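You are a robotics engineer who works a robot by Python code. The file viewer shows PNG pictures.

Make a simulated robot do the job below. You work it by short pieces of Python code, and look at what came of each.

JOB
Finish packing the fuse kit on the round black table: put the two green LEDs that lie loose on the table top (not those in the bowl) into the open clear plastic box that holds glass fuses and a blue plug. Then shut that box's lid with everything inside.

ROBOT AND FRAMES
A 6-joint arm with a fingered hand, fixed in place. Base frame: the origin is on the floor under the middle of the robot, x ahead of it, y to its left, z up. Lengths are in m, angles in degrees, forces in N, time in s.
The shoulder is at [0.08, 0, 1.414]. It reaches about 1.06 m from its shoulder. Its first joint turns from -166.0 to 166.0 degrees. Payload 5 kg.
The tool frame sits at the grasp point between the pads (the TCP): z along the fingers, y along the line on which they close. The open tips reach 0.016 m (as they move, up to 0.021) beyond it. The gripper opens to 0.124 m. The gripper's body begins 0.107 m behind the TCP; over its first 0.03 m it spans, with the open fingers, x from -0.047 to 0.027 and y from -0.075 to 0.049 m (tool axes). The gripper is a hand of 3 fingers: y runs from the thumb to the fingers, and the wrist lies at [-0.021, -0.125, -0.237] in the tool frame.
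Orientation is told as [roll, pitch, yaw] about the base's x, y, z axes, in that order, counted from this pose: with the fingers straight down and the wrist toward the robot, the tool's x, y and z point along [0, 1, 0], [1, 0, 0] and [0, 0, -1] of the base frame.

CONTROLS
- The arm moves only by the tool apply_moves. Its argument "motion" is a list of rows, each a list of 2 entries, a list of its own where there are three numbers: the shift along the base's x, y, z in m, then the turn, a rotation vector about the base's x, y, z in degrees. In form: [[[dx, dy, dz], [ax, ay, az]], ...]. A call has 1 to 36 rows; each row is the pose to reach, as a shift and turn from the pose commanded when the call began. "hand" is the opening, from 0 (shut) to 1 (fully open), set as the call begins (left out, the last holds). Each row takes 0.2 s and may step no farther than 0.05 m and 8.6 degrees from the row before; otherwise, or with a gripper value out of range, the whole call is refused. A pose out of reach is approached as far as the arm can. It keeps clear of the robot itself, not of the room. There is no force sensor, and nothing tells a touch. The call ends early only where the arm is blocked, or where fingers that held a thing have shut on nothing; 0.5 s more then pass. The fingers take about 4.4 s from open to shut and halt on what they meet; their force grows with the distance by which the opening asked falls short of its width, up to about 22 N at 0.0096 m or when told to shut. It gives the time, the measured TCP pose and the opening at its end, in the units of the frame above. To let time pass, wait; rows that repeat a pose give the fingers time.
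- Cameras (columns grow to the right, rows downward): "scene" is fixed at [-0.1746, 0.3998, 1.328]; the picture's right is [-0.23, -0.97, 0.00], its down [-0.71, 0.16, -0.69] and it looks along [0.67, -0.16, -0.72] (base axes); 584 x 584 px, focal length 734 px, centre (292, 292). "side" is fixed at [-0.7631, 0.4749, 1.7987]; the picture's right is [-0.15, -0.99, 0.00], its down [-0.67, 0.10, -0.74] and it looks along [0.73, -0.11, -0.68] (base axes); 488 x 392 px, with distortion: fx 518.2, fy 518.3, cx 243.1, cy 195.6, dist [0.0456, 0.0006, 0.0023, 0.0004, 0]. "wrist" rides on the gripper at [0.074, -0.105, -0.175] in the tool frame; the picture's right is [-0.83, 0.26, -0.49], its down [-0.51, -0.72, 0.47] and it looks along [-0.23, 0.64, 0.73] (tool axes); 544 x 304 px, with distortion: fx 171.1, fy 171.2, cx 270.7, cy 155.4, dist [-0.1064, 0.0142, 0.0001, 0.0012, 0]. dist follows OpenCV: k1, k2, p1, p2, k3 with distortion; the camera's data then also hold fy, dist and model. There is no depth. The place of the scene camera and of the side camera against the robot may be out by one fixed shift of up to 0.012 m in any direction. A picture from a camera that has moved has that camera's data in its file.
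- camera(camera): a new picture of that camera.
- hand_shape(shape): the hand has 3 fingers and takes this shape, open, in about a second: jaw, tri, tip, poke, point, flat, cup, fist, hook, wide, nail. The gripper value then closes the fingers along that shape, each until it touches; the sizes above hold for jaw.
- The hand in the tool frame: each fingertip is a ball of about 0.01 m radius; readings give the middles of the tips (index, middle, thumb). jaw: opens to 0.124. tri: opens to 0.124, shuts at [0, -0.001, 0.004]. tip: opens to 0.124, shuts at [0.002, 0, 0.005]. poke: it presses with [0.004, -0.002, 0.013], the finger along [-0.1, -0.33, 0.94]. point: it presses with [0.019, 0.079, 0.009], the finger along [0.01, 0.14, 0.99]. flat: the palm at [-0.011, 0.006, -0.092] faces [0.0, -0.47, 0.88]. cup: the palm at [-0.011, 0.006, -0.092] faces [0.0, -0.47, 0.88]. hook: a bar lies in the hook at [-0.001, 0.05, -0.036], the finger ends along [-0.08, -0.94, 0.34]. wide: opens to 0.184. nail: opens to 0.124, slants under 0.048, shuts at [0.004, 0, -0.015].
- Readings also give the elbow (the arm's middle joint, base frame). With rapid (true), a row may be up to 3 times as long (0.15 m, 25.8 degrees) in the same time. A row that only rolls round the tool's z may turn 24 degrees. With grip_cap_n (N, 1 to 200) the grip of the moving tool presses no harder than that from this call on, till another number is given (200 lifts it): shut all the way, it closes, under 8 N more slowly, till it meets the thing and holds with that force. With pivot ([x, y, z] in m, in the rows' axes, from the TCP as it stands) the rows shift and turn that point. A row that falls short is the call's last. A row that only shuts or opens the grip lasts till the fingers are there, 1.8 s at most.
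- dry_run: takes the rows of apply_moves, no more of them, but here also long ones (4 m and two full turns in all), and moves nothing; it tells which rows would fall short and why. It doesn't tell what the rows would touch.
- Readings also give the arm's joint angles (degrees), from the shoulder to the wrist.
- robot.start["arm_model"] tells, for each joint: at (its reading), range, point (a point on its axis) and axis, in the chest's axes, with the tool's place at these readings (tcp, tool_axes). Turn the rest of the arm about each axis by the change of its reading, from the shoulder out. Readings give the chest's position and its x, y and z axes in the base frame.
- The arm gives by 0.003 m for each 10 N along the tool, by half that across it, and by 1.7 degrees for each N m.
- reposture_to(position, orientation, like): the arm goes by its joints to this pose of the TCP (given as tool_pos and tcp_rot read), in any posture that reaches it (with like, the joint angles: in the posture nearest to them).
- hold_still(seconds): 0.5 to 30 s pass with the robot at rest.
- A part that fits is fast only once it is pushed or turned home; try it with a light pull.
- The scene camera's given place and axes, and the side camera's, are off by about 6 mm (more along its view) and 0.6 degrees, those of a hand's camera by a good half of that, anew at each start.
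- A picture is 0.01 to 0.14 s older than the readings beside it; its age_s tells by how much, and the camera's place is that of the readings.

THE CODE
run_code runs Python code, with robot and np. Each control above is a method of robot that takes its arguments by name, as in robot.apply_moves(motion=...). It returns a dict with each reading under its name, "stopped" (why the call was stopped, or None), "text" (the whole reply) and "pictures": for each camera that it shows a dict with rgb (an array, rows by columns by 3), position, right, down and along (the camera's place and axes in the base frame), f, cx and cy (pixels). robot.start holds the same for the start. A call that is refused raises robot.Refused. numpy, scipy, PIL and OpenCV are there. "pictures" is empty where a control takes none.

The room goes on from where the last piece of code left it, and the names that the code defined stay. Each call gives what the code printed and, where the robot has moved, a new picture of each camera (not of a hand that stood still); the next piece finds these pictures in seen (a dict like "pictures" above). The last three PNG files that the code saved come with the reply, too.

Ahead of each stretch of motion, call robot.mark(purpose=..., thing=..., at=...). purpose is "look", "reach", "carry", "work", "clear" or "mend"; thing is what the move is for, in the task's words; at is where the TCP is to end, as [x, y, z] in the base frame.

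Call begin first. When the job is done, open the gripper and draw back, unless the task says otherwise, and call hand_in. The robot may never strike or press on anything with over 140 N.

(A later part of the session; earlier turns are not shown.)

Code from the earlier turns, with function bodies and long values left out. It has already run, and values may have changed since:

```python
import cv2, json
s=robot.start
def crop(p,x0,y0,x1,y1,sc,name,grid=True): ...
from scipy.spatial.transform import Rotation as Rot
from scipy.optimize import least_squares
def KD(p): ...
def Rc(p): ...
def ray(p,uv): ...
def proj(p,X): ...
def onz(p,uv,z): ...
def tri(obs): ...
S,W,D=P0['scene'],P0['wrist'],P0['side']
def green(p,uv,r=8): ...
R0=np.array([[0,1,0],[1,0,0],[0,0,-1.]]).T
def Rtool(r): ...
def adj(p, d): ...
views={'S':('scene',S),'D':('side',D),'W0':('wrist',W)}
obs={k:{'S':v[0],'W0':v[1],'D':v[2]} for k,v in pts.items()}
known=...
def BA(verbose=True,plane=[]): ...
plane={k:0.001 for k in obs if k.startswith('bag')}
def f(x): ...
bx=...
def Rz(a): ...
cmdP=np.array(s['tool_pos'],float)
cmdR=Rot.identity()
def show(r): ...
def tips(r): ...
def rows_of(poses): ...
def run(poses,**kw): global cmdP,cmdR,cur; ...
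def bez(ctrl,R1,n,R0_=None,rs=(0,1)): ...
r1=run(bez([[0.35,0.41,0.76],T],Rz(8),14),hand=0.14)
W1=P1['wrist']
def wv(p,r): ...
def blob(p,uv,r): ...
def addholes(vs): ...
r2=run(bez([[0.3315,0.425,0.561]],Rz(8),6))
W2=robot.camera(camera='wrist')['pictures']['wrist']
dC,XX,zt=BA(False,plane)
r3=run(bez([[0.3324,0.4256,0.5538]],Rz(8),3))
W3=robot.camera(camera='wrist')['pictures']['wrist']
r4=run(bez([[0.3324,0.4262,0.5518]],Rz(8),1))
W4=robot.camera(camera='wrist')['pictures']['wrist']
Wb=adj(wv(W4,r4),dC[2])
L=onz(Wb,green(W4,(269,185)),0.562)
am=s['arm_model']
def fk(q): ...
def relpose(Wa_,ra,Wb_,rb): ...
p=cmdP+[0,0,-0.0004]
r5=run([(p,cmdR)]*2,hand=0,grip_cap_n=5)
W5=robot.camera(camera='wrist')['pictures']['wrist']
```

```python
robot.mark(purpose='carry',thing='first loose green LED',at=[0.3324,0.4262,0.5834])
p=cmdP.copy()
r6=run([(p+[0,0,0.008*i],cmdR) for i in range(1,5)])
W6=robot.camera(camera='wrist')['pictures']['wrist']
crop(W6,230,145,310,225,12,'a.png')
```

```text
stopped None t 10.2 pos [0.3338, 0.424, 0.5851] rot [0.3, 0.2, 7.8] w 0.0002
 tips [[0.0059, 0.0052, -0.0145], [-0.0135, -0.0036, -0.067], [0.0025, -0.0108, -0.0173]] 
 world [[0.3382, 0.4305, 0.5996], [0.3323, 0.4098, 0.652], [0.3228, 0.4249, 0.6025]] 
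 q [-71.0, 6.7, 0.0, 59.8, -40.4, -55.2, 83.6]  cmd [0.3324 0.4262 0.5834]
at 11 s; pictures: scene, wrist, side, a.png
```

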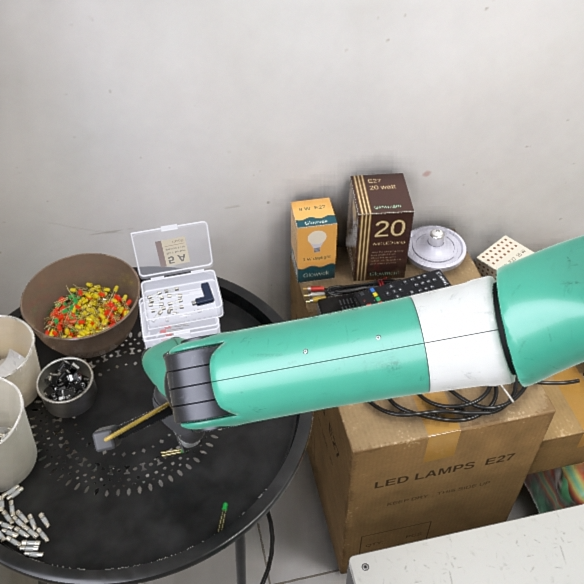

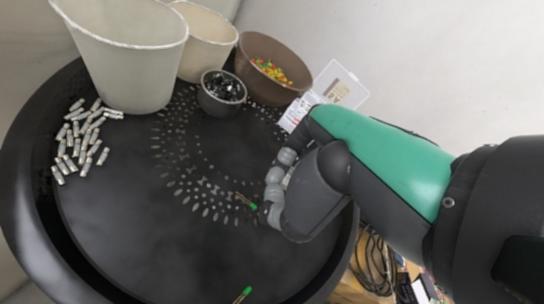

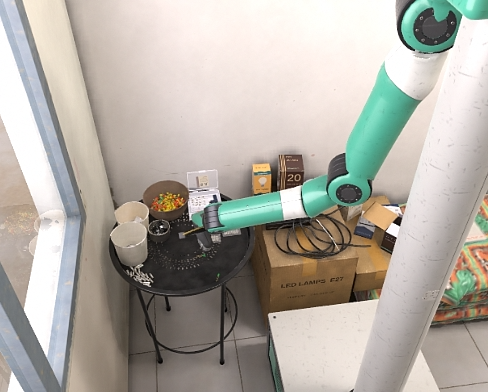

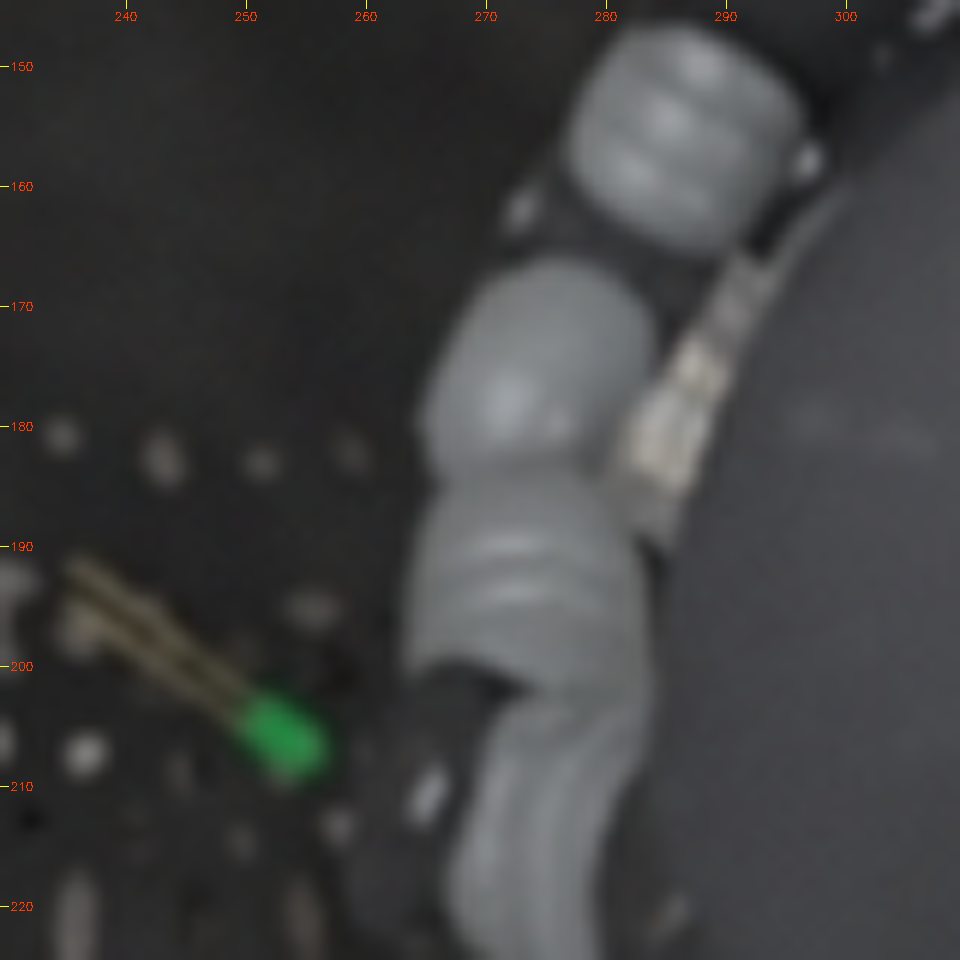

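```python
S6=seen['scene']
def ortho(p,x0,x1,y0,y1,z,res=0.0005):
    xs=np.arange(x1,x0,-res);ys=np.arange(y1,y0,-res);Xg,Yg=np.meshgrid(xs,ys,indexing='ij')
    uv=proj(p,np.c_[Xg.ravel(),Yg.ravel(),np.full(Xg.size,z)]).reshape(*Xg.shape,2).astype(np.float32)
    return cv2.remap(p['rgb'],uv[...,0],uv[...,1],cv2.INTER_CUBIC)
def nm(rgb):
    g=np.log(cv2.cvtColor(rgb,cv2.COLOR_RGB2GRAY).astype(np.float32)+10);return np.clip(128+150*(cv2.GaussianBlur(g,(0,0),0.7)-cv2.GaussianBlur(g,(0,0),5)),0,255).astype(np.uint8)
def rel6(Wa_,ra,Wb_,rb):
    pa=adj(wv(Wa_,ra),dC[2]);pb=adj(wv(Wb_,rb),dC[2])
    ga,gb=nm(Wa_['rgb']),nm(Wb_['rgb'])
    m=np.ones(ga.shape,np.uint8);m[100:255,252:]=0;m[100:,380:]=0
    f=cv2.goodFeaturesToTrack(ga,400,0.01,4,mask=m)[:,0]
    X=np.array([onz(pa,u,zt) for u in f]);k=np.linalg.norm(X[:,:2]-[0.392,0.49],axis=1)<0.125
    k&=(X[:,1]<0.58)&(X[:,0]<0.38);f,X=f[k],X[k]
    g0=proj(pb,X).astype(np.float32)
    g,st,_=cv2.calcOpticalFlowPyrLK(ga,gb,f[:,None],g0[:,None].copy(),winSize=(11,11),maxLevel=0,flags=cv2.OPTFLOW_USE_INITIAL_FLOW);g=g[:,0]
    k=(st[:,0]>0)&(np.linalg.norm(g-g0,axis=1)<3);X,g=X[k],g[k]
    def res(x):
        r=dict(tool_pos=np.array(rb['tool_pos'])+x[:3],tcp_rot=np.array(rb['tcp_rot'])+np.degrees(x[3:]))
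        return np.r_[(proj(adj(wv(Wb_,r),dC[2]),X)-g).ravel()/0.25,x[3:]/0.002]
    o=least_squares(res,np.zeros(6),x_scale=.001,loss='soft_l1');return np.array(rb['tool_pos'])+o.x[:3],np.degrees(o.x[3:]),len(X),np.median(abs(o.fun))*.25
for w,r in((W1,r1),(W3,r3),(W4,r4),(W5,r5),(W6,r6)): print(r['tool_pos'],*rel6(W2,r2,w,r))
Wb=adj(wv(W6,r6),dC[2]);Sa=adj(S,dC[0])
L=onz(Wb,green(W6,(253,206)),0.5625);print(L)
A=onz(Wb,(256.3,207.8),zt+.003);C=onz(Wb,(235,192.5),zt+.001);print(A,C,np.degrees(np.arctan2(*(A-C)[[1,0]])))
crop(S6,140,405,220,475,11,'a.png')
c1=crop(np.clip(W1['rgb']*1.6,0,255).astype(np.uint8),255,152,295,202,18,'b.png')
crop(S,325,180,370,225,18,'c.png')
```

```text
[0.3337, 0.4238, 0.6249] [0.3344 0.4247 0.6253] [-0.0275 -0.0253 -0.0511] 86 0.2039590385892609
[0.332, 0.4238, 0.5541] [0.3335 0.4246 0.5552] [-0.0763  0.0104  0.0306] 88 0.11793178065022403
[0.3331, 0.4244, 0.553] [0.3334 0.4256 0.5535] [-0.1628  0.0289  0.0072] 91 0.10519698805588007
[0.333, 0.424, 0.5531] [0.3334 0.4252 0.5533] [-0.0656  0.05   -0.0078] 92 0.1290449738336008
[0.3338, 0.424, 0.5851] [0.3334 0.4255 0.5838] [ 0.0221  0.0113 -0.0138] 88 0.14454711666400044
[0.3141 0.4274 0.5625]
[0.3142 0.4226 0.5628] [0.3157 0.4558 0.5608] -92.67638966354151
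at 11 s; pictures: a.png, b.png, c.png
```

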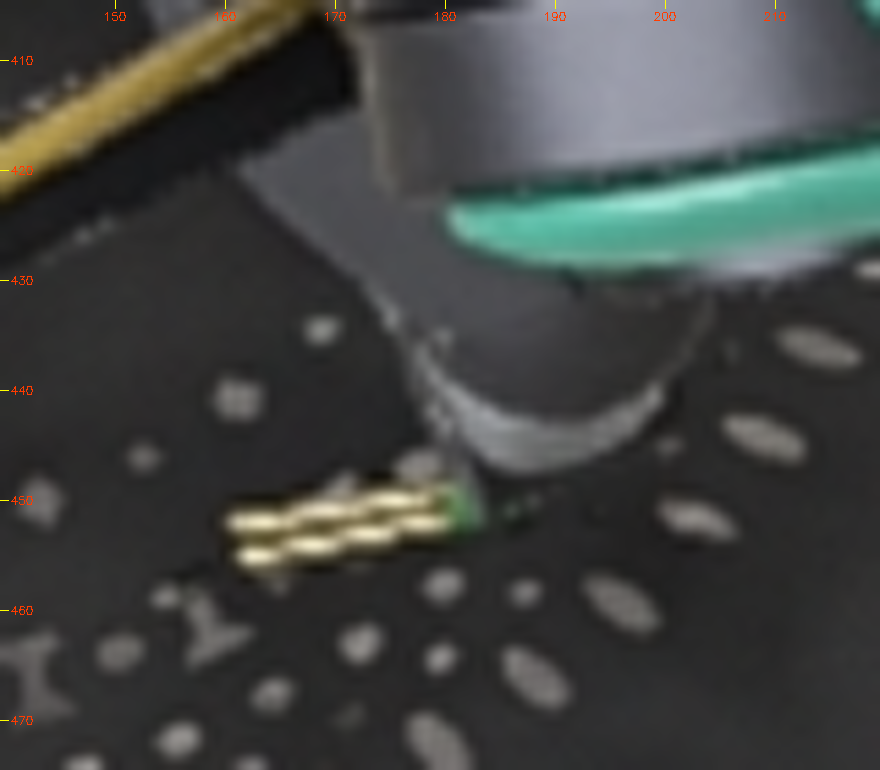

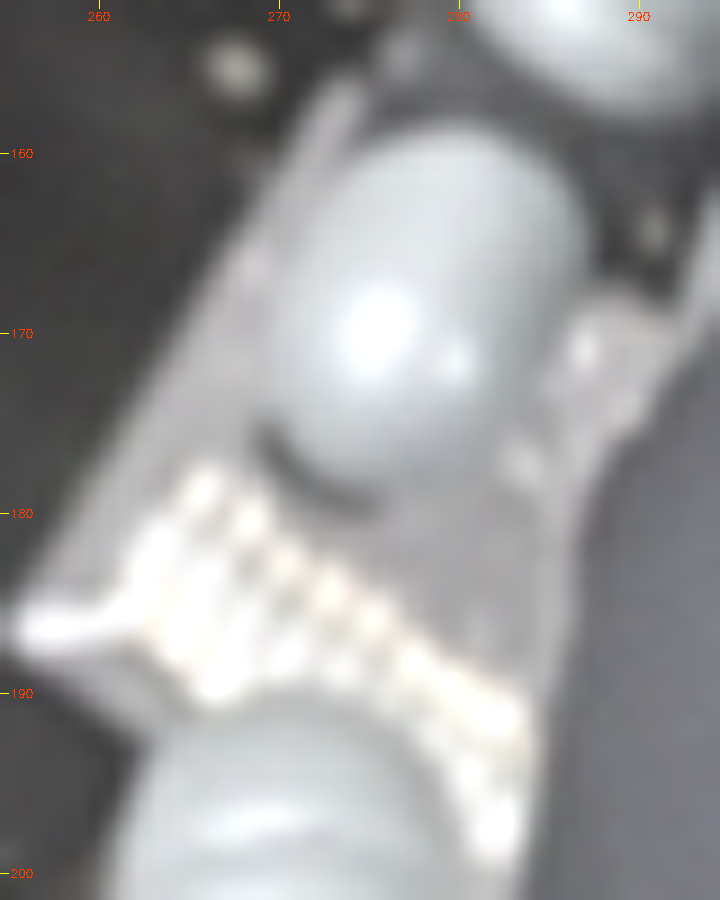

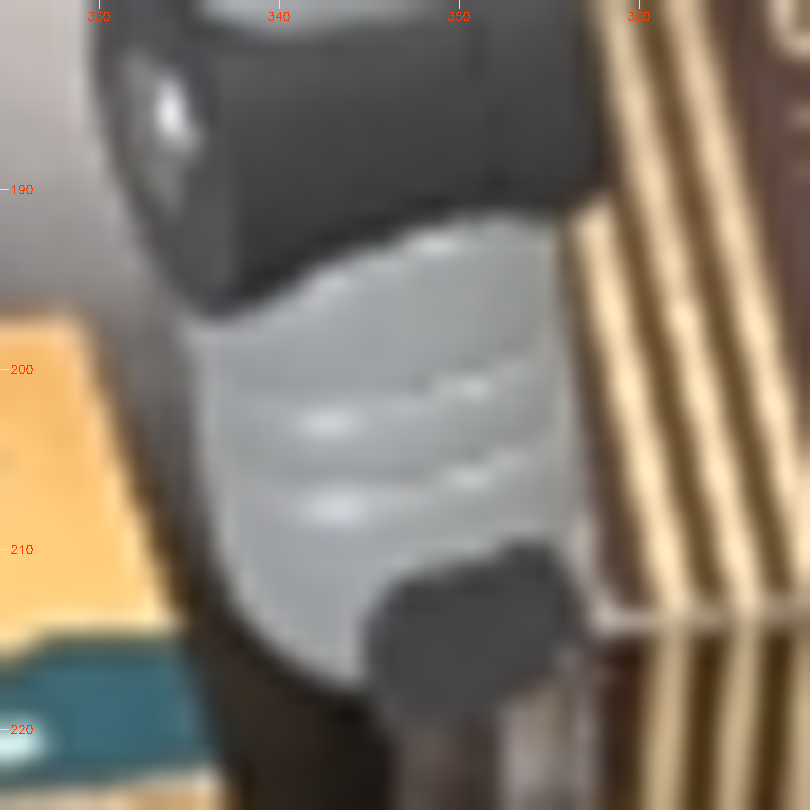

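```python
B=onz(Sa,(179.8,450.5),zt+.003);C=onz(Sa,(160.8,453.6),zt+.001);print(B,C,np.degrees(np.arctan2(*(B-C)[[1,0]])))
L1=np.array([0.3135,0.4288,0.562])
Rg=Rz(-2)*Rot.from_euler('y',-2.5,degrees=True)
G=L1-Rg.as_matrix()@R0@np.array([0.003,-0.0005,-0.008]);G[:2]-=[0.0008,-0.0008];print(G)
robot.mark(purpose='mend',thing='first loose green LED',at=[float(G[0]),float(G[1]),0.551])
r7=run(bez([[G[0],G[1],0.578],[G[0],G[1],0.558]],Rg,7),hand=0.14)
W7=robot.camera(camera='wrist')['pictures']['wrist']
print(rel6(W2,r2,W7,r7))
def ledtool(Wx,r,uv=(269,185),z=0.5615):
    Wb=adj(wv(Wx,r),dC[2]);g=green(Wx,uv);L=onz(Wb,g,z);print('px',g,'L',L,'tool',Rtool(r).T@(L-r['tool_pos']));return L
ledtool(W7,r7)
crop(W7,230,145,310,225,12,'a.png')
```

```text
[0.3122 0.4339 0.5628] [0.3143 0.4567 0.5608] -95.18419957561576
[0.3134 0.4266 0.554 ]
stopped None t 13.6 pos [0.3134, 0.427, 0.5582] rot [0.2, -2.5, -1.8] w 0.0174
 tips [[0.0052, 0.018, -0.0143], [-0.0129, -0.0042, -0.057], [0.003, -0.02, -0.0161]] 
 world [[0.3309, 0.4316, 0.5733], [0.3063, 0.4141, 0.6149], [0.2928, 0.4306, 0.5734]] 
 q [-76.5, 12.4, 0.0, 46.1, -46.5, -59.0, 103.5]  cmd [0.3134 0.4266 0.558 ]
(array([0.314 , 0.4262, 0.5594]), array([-0.0608, -0.0347,  0.0152]), 72, np.float64(0.30173795635704437))
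px [269.0517 187.2004] L [0.314  0.4301 0.5615] tool [ 0.0031  0.0006 -0.0033]
at 14 s; pictures: scene, wrist, side, a.png
```

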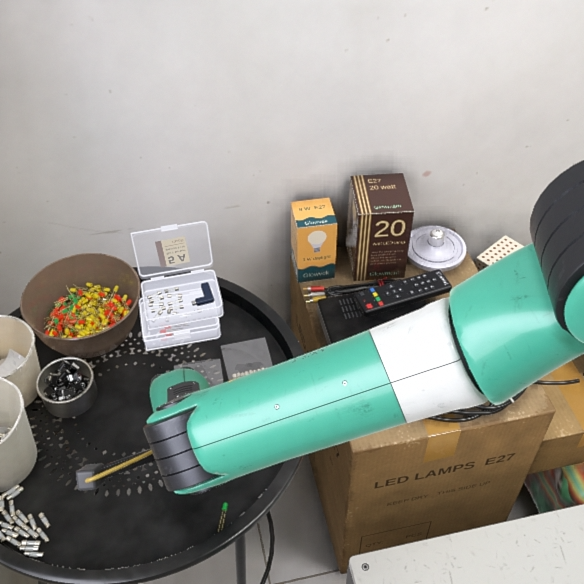

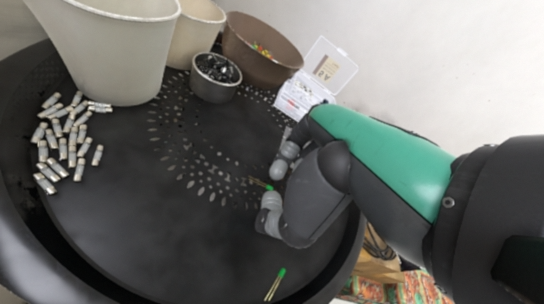

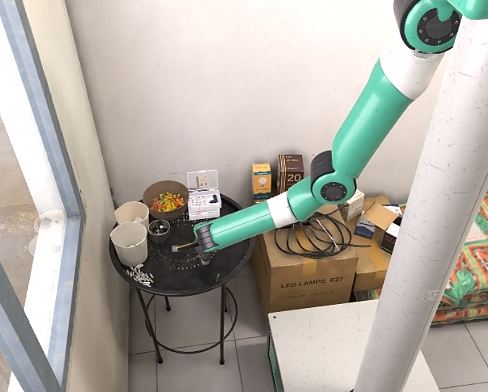

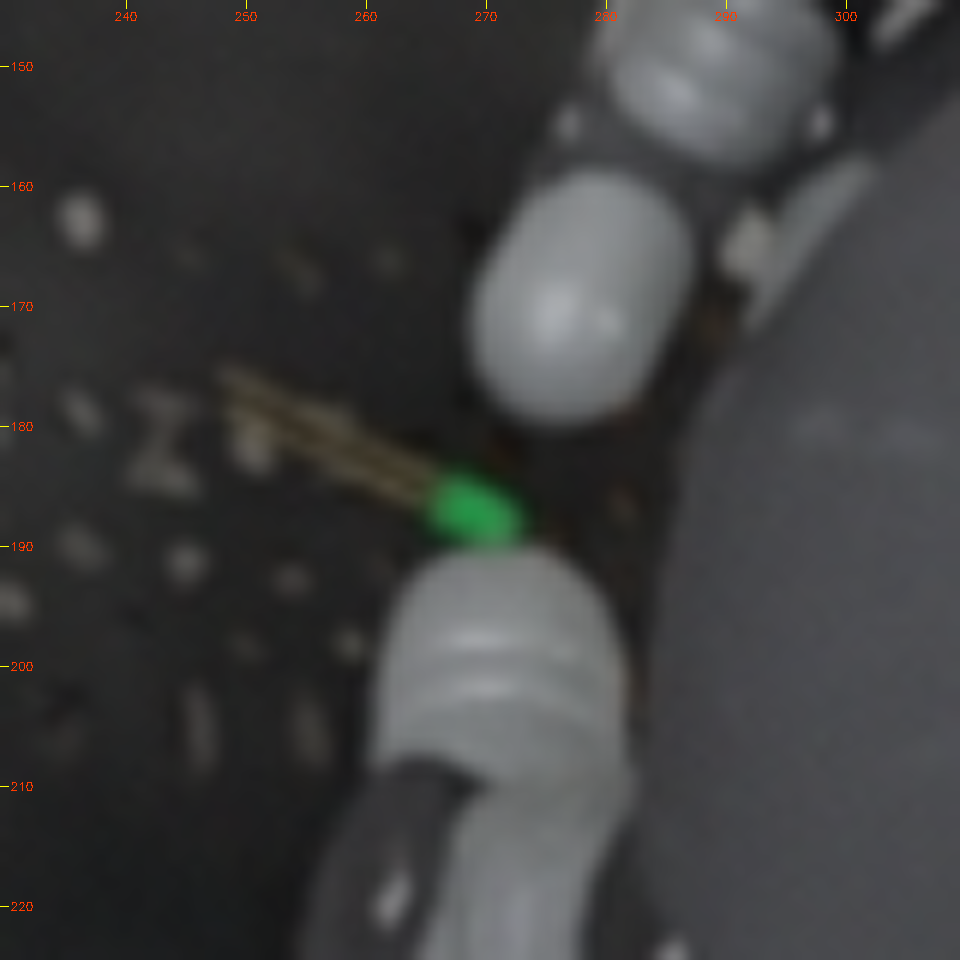

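```python
r8=run(bez([cmdP+[0.0005,0,-0.009]],Rg,4))
W8=robot.camera(camera='wrist')['pictures']['wrist']
print(rel6(W7,r7,W8,r8));ledtool(W8,r8)
crop(W8,230,145,310,225,12,'a.png')
```

```text
stopped None t 14.7 pos [0.3133, 0.4248, 0.5497] rot [0.1, -2.5, -1.8] w 0.0174
 tips [[0.0052, 0.018, -0.0143], [-0.0129, -0.0042, -0.057], [0.003, -0.02, -0.0161]] 
 world [[0.3308, 0.4294, 0.5648], [0.3062, 0.412, 0.6064], [0.2927, 0.4284, 0.5649]] 
 q [-76.3, 13.4, 0.0, 42.9, -47.5, -57.4, 105.2]  cmd [0.3139 0.4266 0.549 ]
(array([0.314 , 0.4252, 0.5503]), array([-0.12  ,  0.0218, -0.0303]), 84, np.float64(0.2105429920095503))
px [271.375  184.5736] L [0.313  0.4294 0.5615] tool [ 0.0046  0.0001 -0.0118]
at 15 s; pictures: scene, wrist, side, a.png
```

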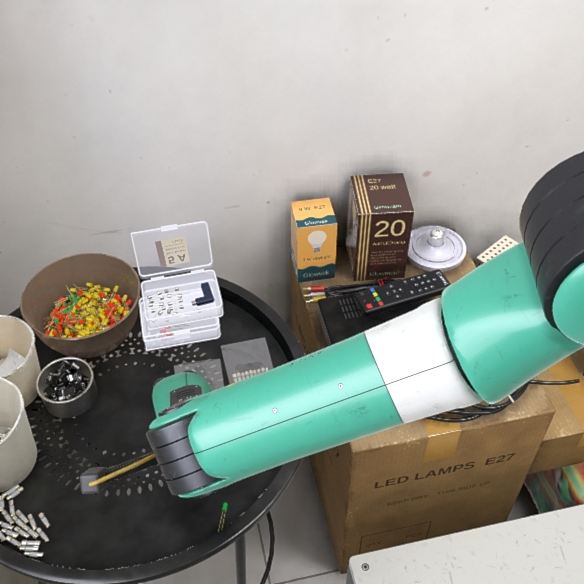

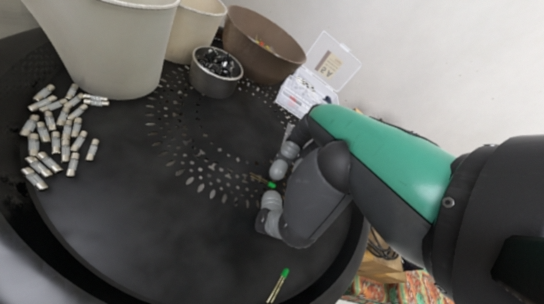

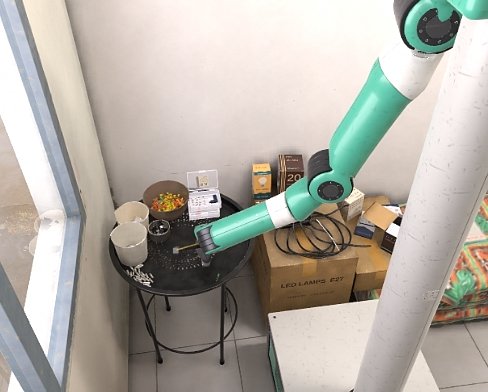

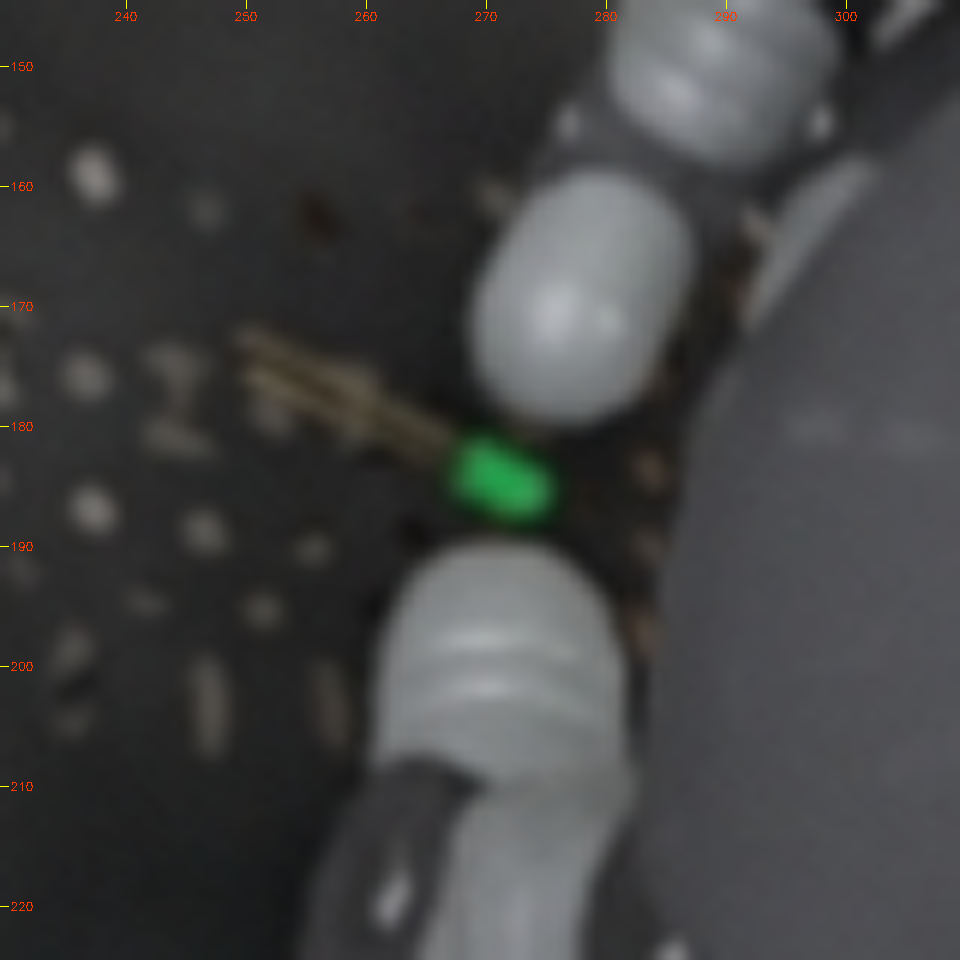

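```python
WV={'W0':(W,s),'W1':(W1,r1),'W2':(W2,r2),'W3':(W3,r3),'W4':(W4,r4),'W6':(W6,r6),'W7':(W7,r7),'W8':(W8,r8)}
for k,(w,r) in WV.items(): views[k]=('wrist',wv(w,r))
print(np.mean([Rtool(r).T@(w['position']-r['tool_pos']) for w,r in WV.values()],0))
addholes(['W3','W4','W6','W7','W8'])
for k in ['W3','W4','W6','W7','W8']:
    obs['led2'][k]=green(WV[k][0],proj(adj(views[k][1],dC[2]),XX['led2'])[0])
obs['lidTL']['W2']=(341.7,48.2);obs['latch']['W2']=(362.7,66.2);obs['lidTR']['W2']=(379,84)
def BA2(ztfix=None,sw=0.004):
    names=list(obs);X0=[XX[n] if n in XX else tri([(views[v][1],uv) for v,uv in obs[n].items()])[0] for n in names]
    ks=list(WV);nw=len(ks)
    def cams(x):
        d=x[:18].reshape(3,6);e=x[19:19+6*nw].reshape(nw,6)
        V={'S':adj(S,d[0]),'D':adj(D,d[1])}
        for i,k in enumerate(ks):
            w,r=WV[k];V[k]=adj(wv(w,dict(tool_pos=r['tool_pos']+e[i,:3],tcp_rot=r['tcp_rot']+np.degrees(e[i,3:]))),d[2])
        return d,e,V
    IDX={k:[i for i,n in enumerate(names) if k in obs[n]] for k in ['S','D']+ks};UV={k:np.array([obs[names[i]][k] for i in IDX[k]]) for k in IDX}
    def res(x):
        d,e,V=cams(x);z=x[18];X=x[19+6*nw:].reshape(-1,3);r=[]
        for k in V:
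            if IDX[k]: r+=list(((proj(V[k],X[IDX[k]])-UV[k])/0.3).ravel())
        for v,Xk,uv,sg in known:
            p=V[v] if v in 'SD' else adj(views[v][1],d[2])
            r+=list((proj(p,Xk)[0]-uv)/(sg*0.6))
        r+=[(X[i,2]-z-plane[n])/0.0005 for i,n in enumerate(names) if n in plane]
        r.append((z-0.56)/0.05 if ztfix is None else (z-ztfix)/0.0005)
        r+=list((d/np.array([[.008]*6,[.008]*6,[sw]*3+[.006]*3])).ravel());r+=list((e/np.array([.0006]*3+[.002]*3)).ravel())
        return np.array(r)
    o=least_squares(res,np.r_[dC.ravel(),zt,np.zeros(6*nw),np.ravel(X0)],x_scale=0.001,loss='soft_l1',f_scale=2,max_nfev=15)
    sd=np.sqrt(np.diag(np.linalg.inv(o.jac.T@o.jac)));d,e,V=cams(o.x)
    print('cost',o.cost,len(o.fun),'zt',o.x[18],sd[18]);print(d)
    return d,dict(zip(names,o.x[19+6*nw:].reshape(-1,3))),o.x[18],V
o1=BA2();o2=BA2(0.553)
for o in (o1,o2):
    print(o[1]['led2'],o[1]['latch'])
    L=onz(adj(wv(W8,r8),o[0][2]),green(W8,(271,184)),o[2]+0.0028);print(L,Rtool(r8).T@(L-r8['tool_pos']))
```

```text
[ 0.0737 -0.104  -0.1761]
cost 157.835698559705 446 zt 0.5607017453116008 0.002019585642992732
[[ 0.003  -0.0043  0.0005 -0.0051 -0.0138 -0.0009]
 [ 0.0051 -0.      0.0026 -0.0019 -0.0011 -0.003 ]
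 [ 0.0034  0.0019 -0.0002  0.0027  0.0026 -0.0016]]
cost 182.4932350160642 446 zt 0.5602304032779852 0.001969579358432382
[[ 0.003  -0.0042  0.0004 -0.0051 -0.0137 -0.001 ]
 [ 0.0051  0.0001  0.0024 -0.002  -0.0011 -0.0031]
 [ 0.0032  0.002  -0.      0.0027  0.0027 -0.0016]]
[0.2294 0.3925 0.5635] [0.5781 0.404  0.6826]
[0.3118 0.43   0.5635] [ 0.0052 -0.0011 -0.0139]
[0.2294 0.3925 0.5631] [0.5781 0.404  0.6823]
[0.312  0.4299 0.563 ] [ 0.0051 -0.0009 -0.0134]
at 15 s; pictures: none, as the robot has not moved
```

```python
r9=run(bez([cmdP+[0.001,0,-0.0035]],Rg,2))
W9=robot.camera(camera='wrist')['pictures']['wrist']
print(rel6(W7,r7,W9,r9));ledtool(W9,r9,z=0.557)
crop(W9,230,145,310,225,12,'a.png')
```

```text
stopped None t 15.4 pos [0.315, 0.4254, 0.5494] rot [0.2, -2.5, -1.8] w 0.0189
 tips [[0.0052, 0.018, -0.0143], [-0.0129, -0.0042, -0.057], [0.0028, -0.0199, -0.0175]] 
 world [[0.3325, 0.43, 0.5645], [0.3079, 0.4125, 0.6061], [0.2945, 0.4288, 0.566]] 
 q [-76.2, 13.9, 0.0, 42.0, -47.7, -56.9, 105.6]  cmd [0.3149 0.4266 0.5455]
(array([0.315 , 0.4264, 0.5491]), array([0.0033, 0.0409, 0.0625]), 85, np.float64(0.18819964848069048))
px [272.4921 185.3055] L [0.3175 0.4265 0.557 ] tool [ 0.0012  0.0028 -0.0075]
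at 15 s; pictures: scene, wrist, side, a.png
```

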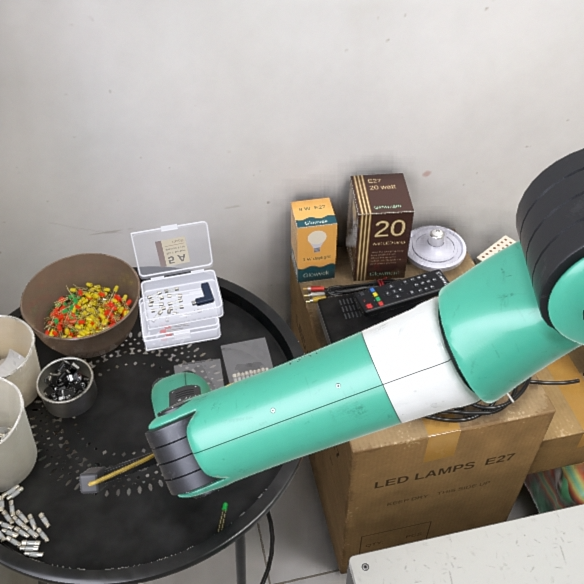

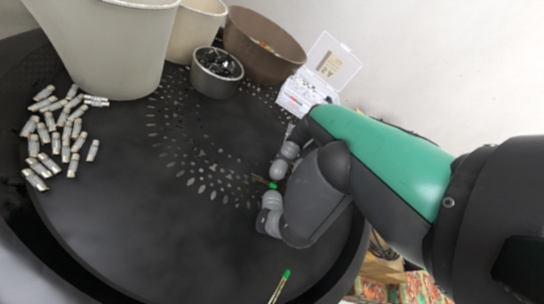

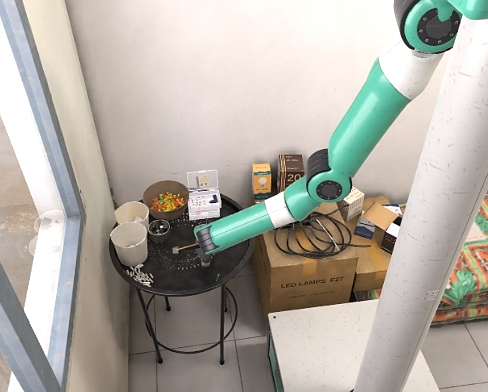

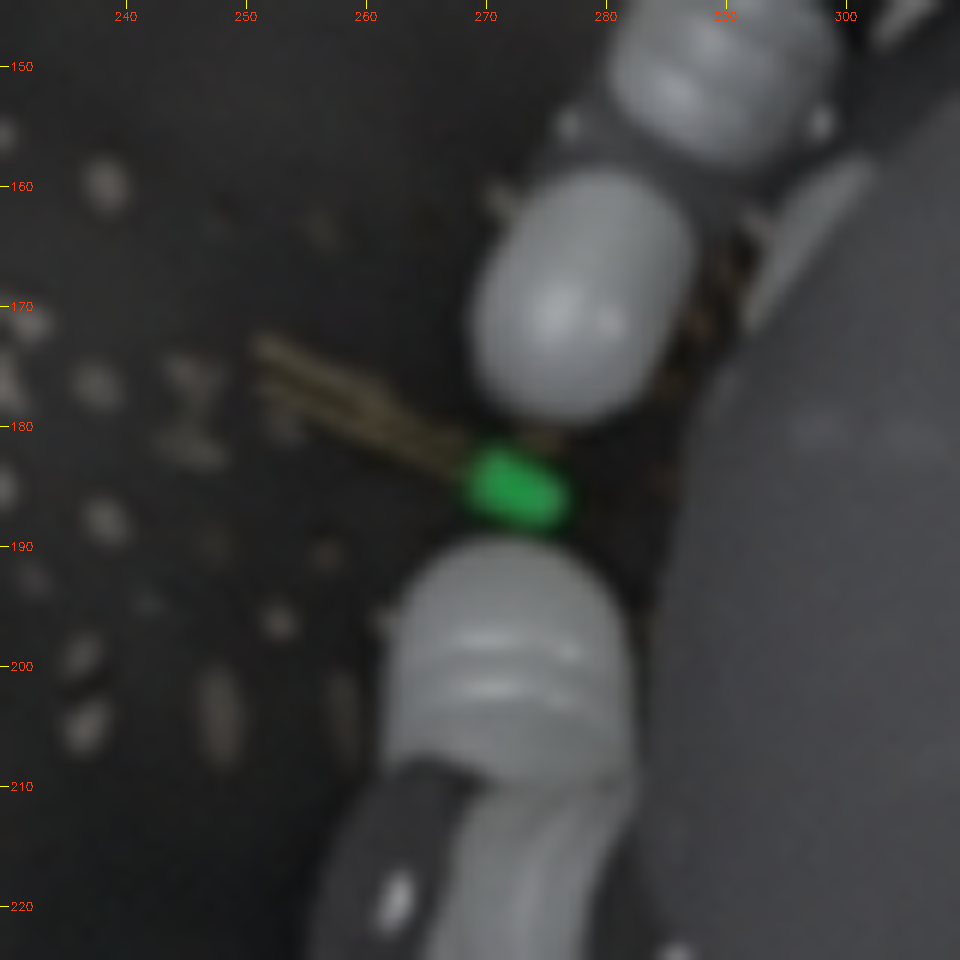

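```python
p=cmdP+[0.0018,-0.0012,0.0008]
r10=run([(p,cmdR)]*2,hand=0,grip_cap_n=5)
W10=robot.camera(camera='wrist')['pictures']['wrist']
crop(W10,230,145,310,225,12,'a.png');print(rel6(W7,r7,W10,r10))
```

```text
stopped None t 16.3 pos [0.3173, 0.4255, 0.5503] rot [0.2, -2.5, -1.8] w 0.0032
 tips [[0.0065, 0.0089, -0.0153], [-0.0129, -0.0042, -0.057], [0.0033, -0.0128, -0.0174]] 
 world [[0.3257, 0.4317, 0.566], [0.3102, 0.4126, 0.607], [0.3039, 0.4292, 0.5671]] 
 q [-76.0, 13.7, 0.0, 42.4, -47.7, -56.9, 105.4]  cmd [0.3167 0.4254 0.5463]
(array([0.3166, 0.426 , 0.5499]), array([ 0.0046, -0.0067, -0.0872]), 82, np.float64(0.17168238016560622))
at 16 s; pictures: scene, wrist, side, a.png
```

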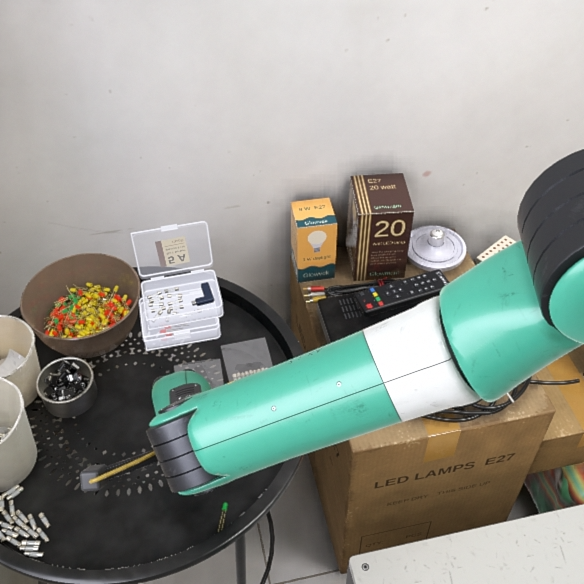

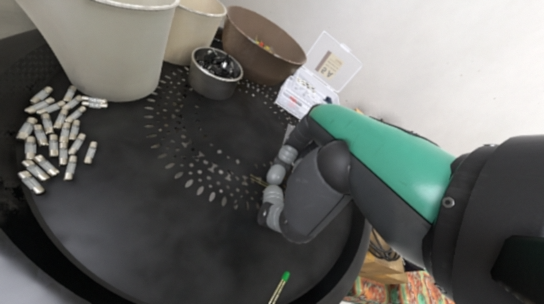

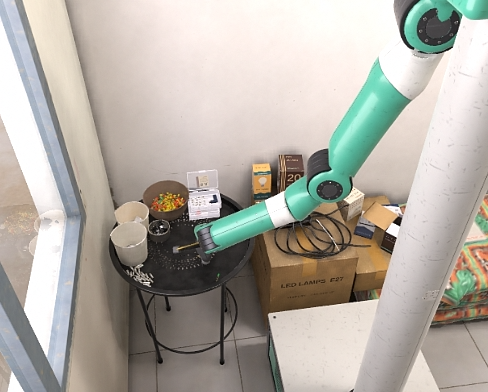

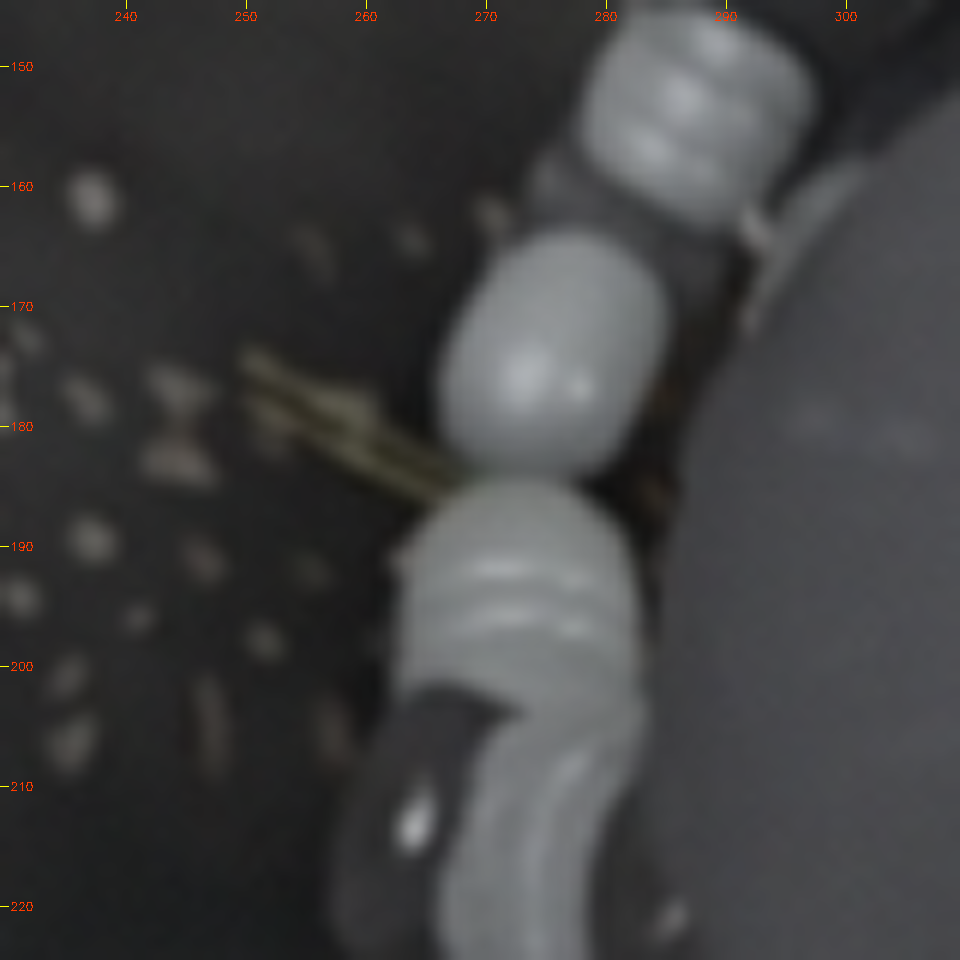

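```python
p=cmdP.copy()
robot.mark(purpose='carry',thing='first loose green LED',at=[float(a) for a in p+[0,0,0.04]])
r11=run([(p+[0,0,0.008*i],cmdR) for i in range(1,6)])
W11=robot.camera(camera='wrist')['pictures']['wrist']
crop(W11,230,145,310,225,12,'a.png')
```

```text
stopped None t 17.8 pos [0.3177, 0.4239, 0.5865] rot [0.2, -2.5, -1.9] w 0.0
 tips [[0.005, 0.0082, -0.0144], [-0.0118, -0.004, -0.0691], [0.0029, -0.0115, -0.0168]] 
 world [[0.3254, 0.4286, 0.6013], [0.3103, 0.4121, 0.6553], [0.3056, 0.4271, 0.6028]] 
 q [-75.8, 8.7, 0.0, 56.5, -43.9, -63.3, 97.6]  cmd [0.3167 0.4254 0.5863]
at 18 s; pictures: scene, wrist, side, a.png
```

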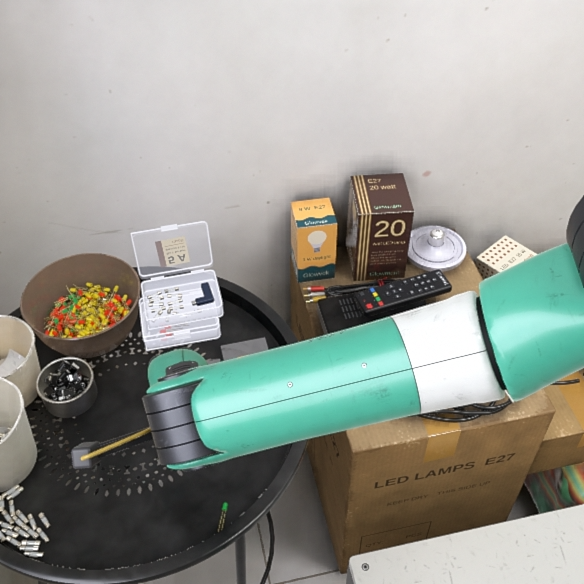

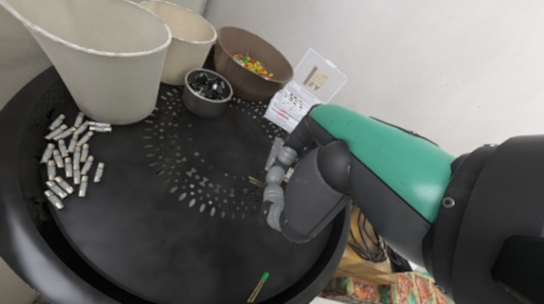

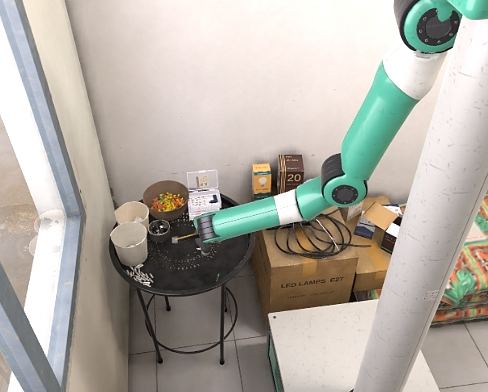

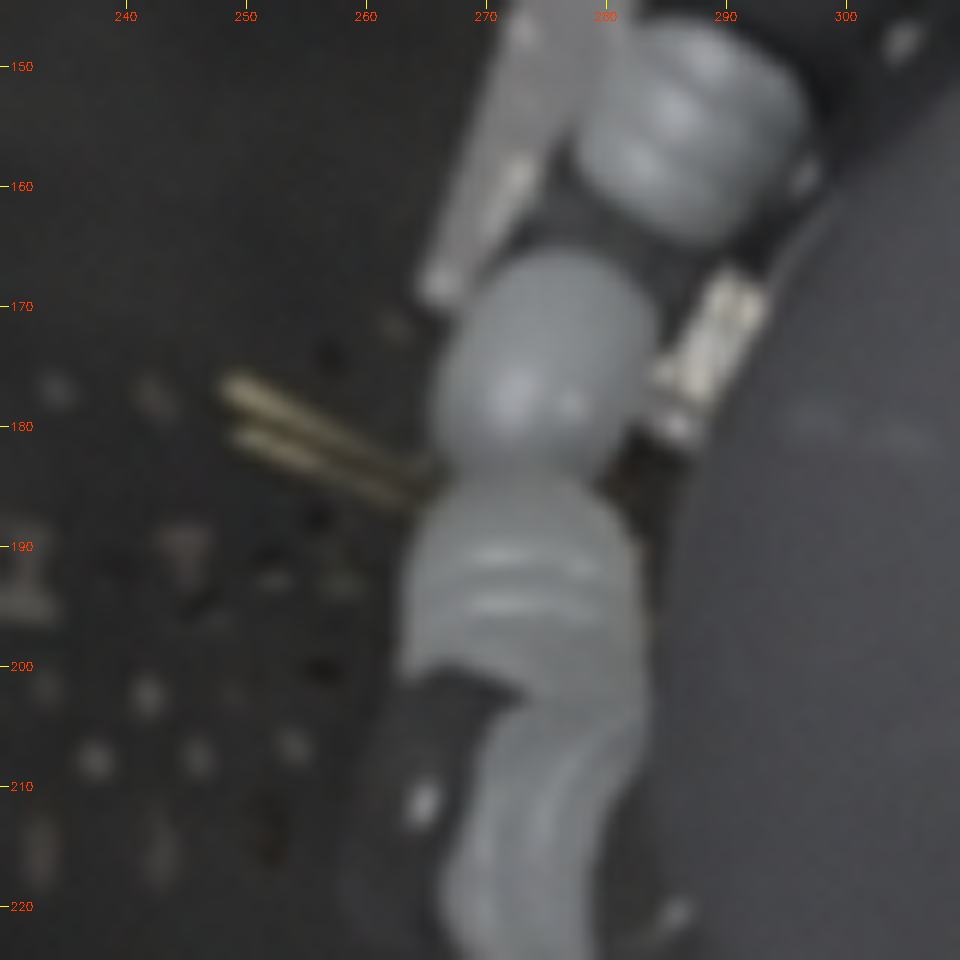

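```python
def BA3(z):
    names=list(obs);X0=[XX[n] if n in XX else tri([(views[v][1],uv) for v,uv in obs[n].items()])[0] for n in names]
    ks=list(WV);nw=len(ks)
    def cams(x):
        d=x[:18].reshape(3,6);e=x[18:18+6*nw].reshape(nw,6)
        V={'S':adj(S,d[0]),'D':adj(D,d[1])}
        for i,k in enumerate(ks):
            w,r=WV[k];V[k]=adj(wv(w,dict(tool_pos=r['tool_pos']+e[i,:3],tcp_rot=r['tcp_rot']+np.degrees(e[i,3:]))),d[2])
        return d,e,V
    IDX={k:[i for i,n in enumerate(names) if k in obs[n]] for k in ['S','D']+ks};UV={k:np.array([obs[names[i]][k] for i in IDX[k]]) for k in IDX}
    rob=lambda a:np.sign(a)*np.sqrt(8*(np.sqrt(1+a*a/4)-1))
    def res(x):
        d,e,V=cams(x);X=x[18+6*nw:].reshape(-1,3);r=[]
        for k in V:
            if IDX[k]: r+=list(rob(((proj(V[k],X[IDX[k]])-UV[k])/0.35).ravel()))
        for v,Xk,uv,sg in known:
            p=V[v] if v in 'SD' else adj(views[v][1],d[2])
            r+=list((proj(p,Xk)[0]-uv)/(sg*0.6))
        r+=[(X[i,2]-z-plane[n])/0.0005 for i,n in enumerate(names) if n in plane]
        r+=list((d/np.array([[.008]*6,[.008]*6,[.003,.003,.007]+[.006]*3])).ravel());r+=list((e/np.array([.0006]*3+[.002]*3)).ravel())
        return np.array(r)
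    o=least_squares(res,np.r_[dC.ravel(),np.zeros(6*nw),np.ravel(X0)],x_scale=0.001,max_nfev=15)
    d,e,V=cams(o.x);print('cost',o.cost,len(o.fun));print(d)
    return d,dict(zip(names,o.x[18+6*nw:].reshape(-1,3))),V
zt=0.5555
dC,XX,V=BA3(zt)
for n in obs:
    for v,uv in obs[n].items():
        e=proj(V[v],XX[n])[0]-uv
        if np.linalg.norm(e)>0.9: print(n,v,e)
for v,Xk,uv,sg in known: print(v,proj(V[v],Xk)[0]-uv)
for k in ['led2','lidTL','lidTR','latch','plugtip','plugend']: print(k,XX[k])
Sa,Da,Wa=V['S'],V['D'],V['W0']
for k,v in bx.items(): print(k,*tri([(Sa,v[0]),(Wa,v[1])]))
# averaged scene picture
Sav=np.mean([robot.camera(camera='scene')['pictures']['scene']['rgb'].astype(float) for _ in range(4)],0)
def enh(im,lo=150,hi=255): return np.clip((np.array(im,float)-lo)/(hi-lo)*255,0,255).astype(np.uint8)
crop(enh(Sav,120),120,210,235,360,7,'a.png')
crop(enh(W11['rgb'],120),255,40,355,140,10,'b.png')
crop(enh(W['rgb'],120),120,105,210,200,10,'c.png')
```

```text
cost 92.94980970704873 445
[[-0.0002 -0.0078  0.0029 -0.0088 -0.0097 -0.0001]
 [ 0.0044 -0.0019  0.0027 -0.0035 -0.0001 -0.0009]
 [ 0.0026  0.0012  0.0057 -0.0006  0.0045  0.0008]]
bag1BR S [-0.0742  1.2812]
bag1BR W0 [ 0.926  -0.8792]
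h0 W4 [ 1.7846 -0.1152]
h8 W0 [-0.2753 -1.1354]
h8 W2 [ 1.3725 -0.8295]
h8 W7 [-0.7764  0.7236]
h1 W6 [ 1.2916 -0.0206]
S [-0.4585  0.2582]
S [ 0.68   -1.1198]
D [0.3688 0.302 ]
D [ 0.4816 -0.2485]
W0 [-0.386  -0.4037]
W0 [ 0.1488 -0.497 ]
W1 [-0.7745  1.1775]
led2 [0.2331 0.3921 0.5584]
lidTL [0.5868 0.4529 0.6751]
lidTR [0.5877 0.353  0.6744]
latch [0.5825 0.4025 0.6779]
plugtip [0.5208 0.386  0.5917]
plugend [0.5504 0.3677 0.5963]
top_BL [0.5639 0.4523 0.6036] [array([0.1, 0. ]), array([-0., -0.])]
top_BR [0.567  0.352  0.6017] [array([-0.5, -0.2]), array([0.2, 0.3])]
top_FL [0.4941 0.4519 0.6024] [array([-0.2, -0.1]), array([0.1, 0.1])]
top_FR [0.4942 0.3492 0.6055] [array([0.8, 0.2]), array([-0.3, -0.4])]
low_FL [0.4828 0.4599 0.5793] [array([-0.9, -0.4]), array([0.3, 0.5])]
low_FR [0.4761 0.3579 0.5848] [array([1.7, 0.4]), array([-0.6, -0.8])]
at 18 s; pictures: a.png, b.png, c.png
```

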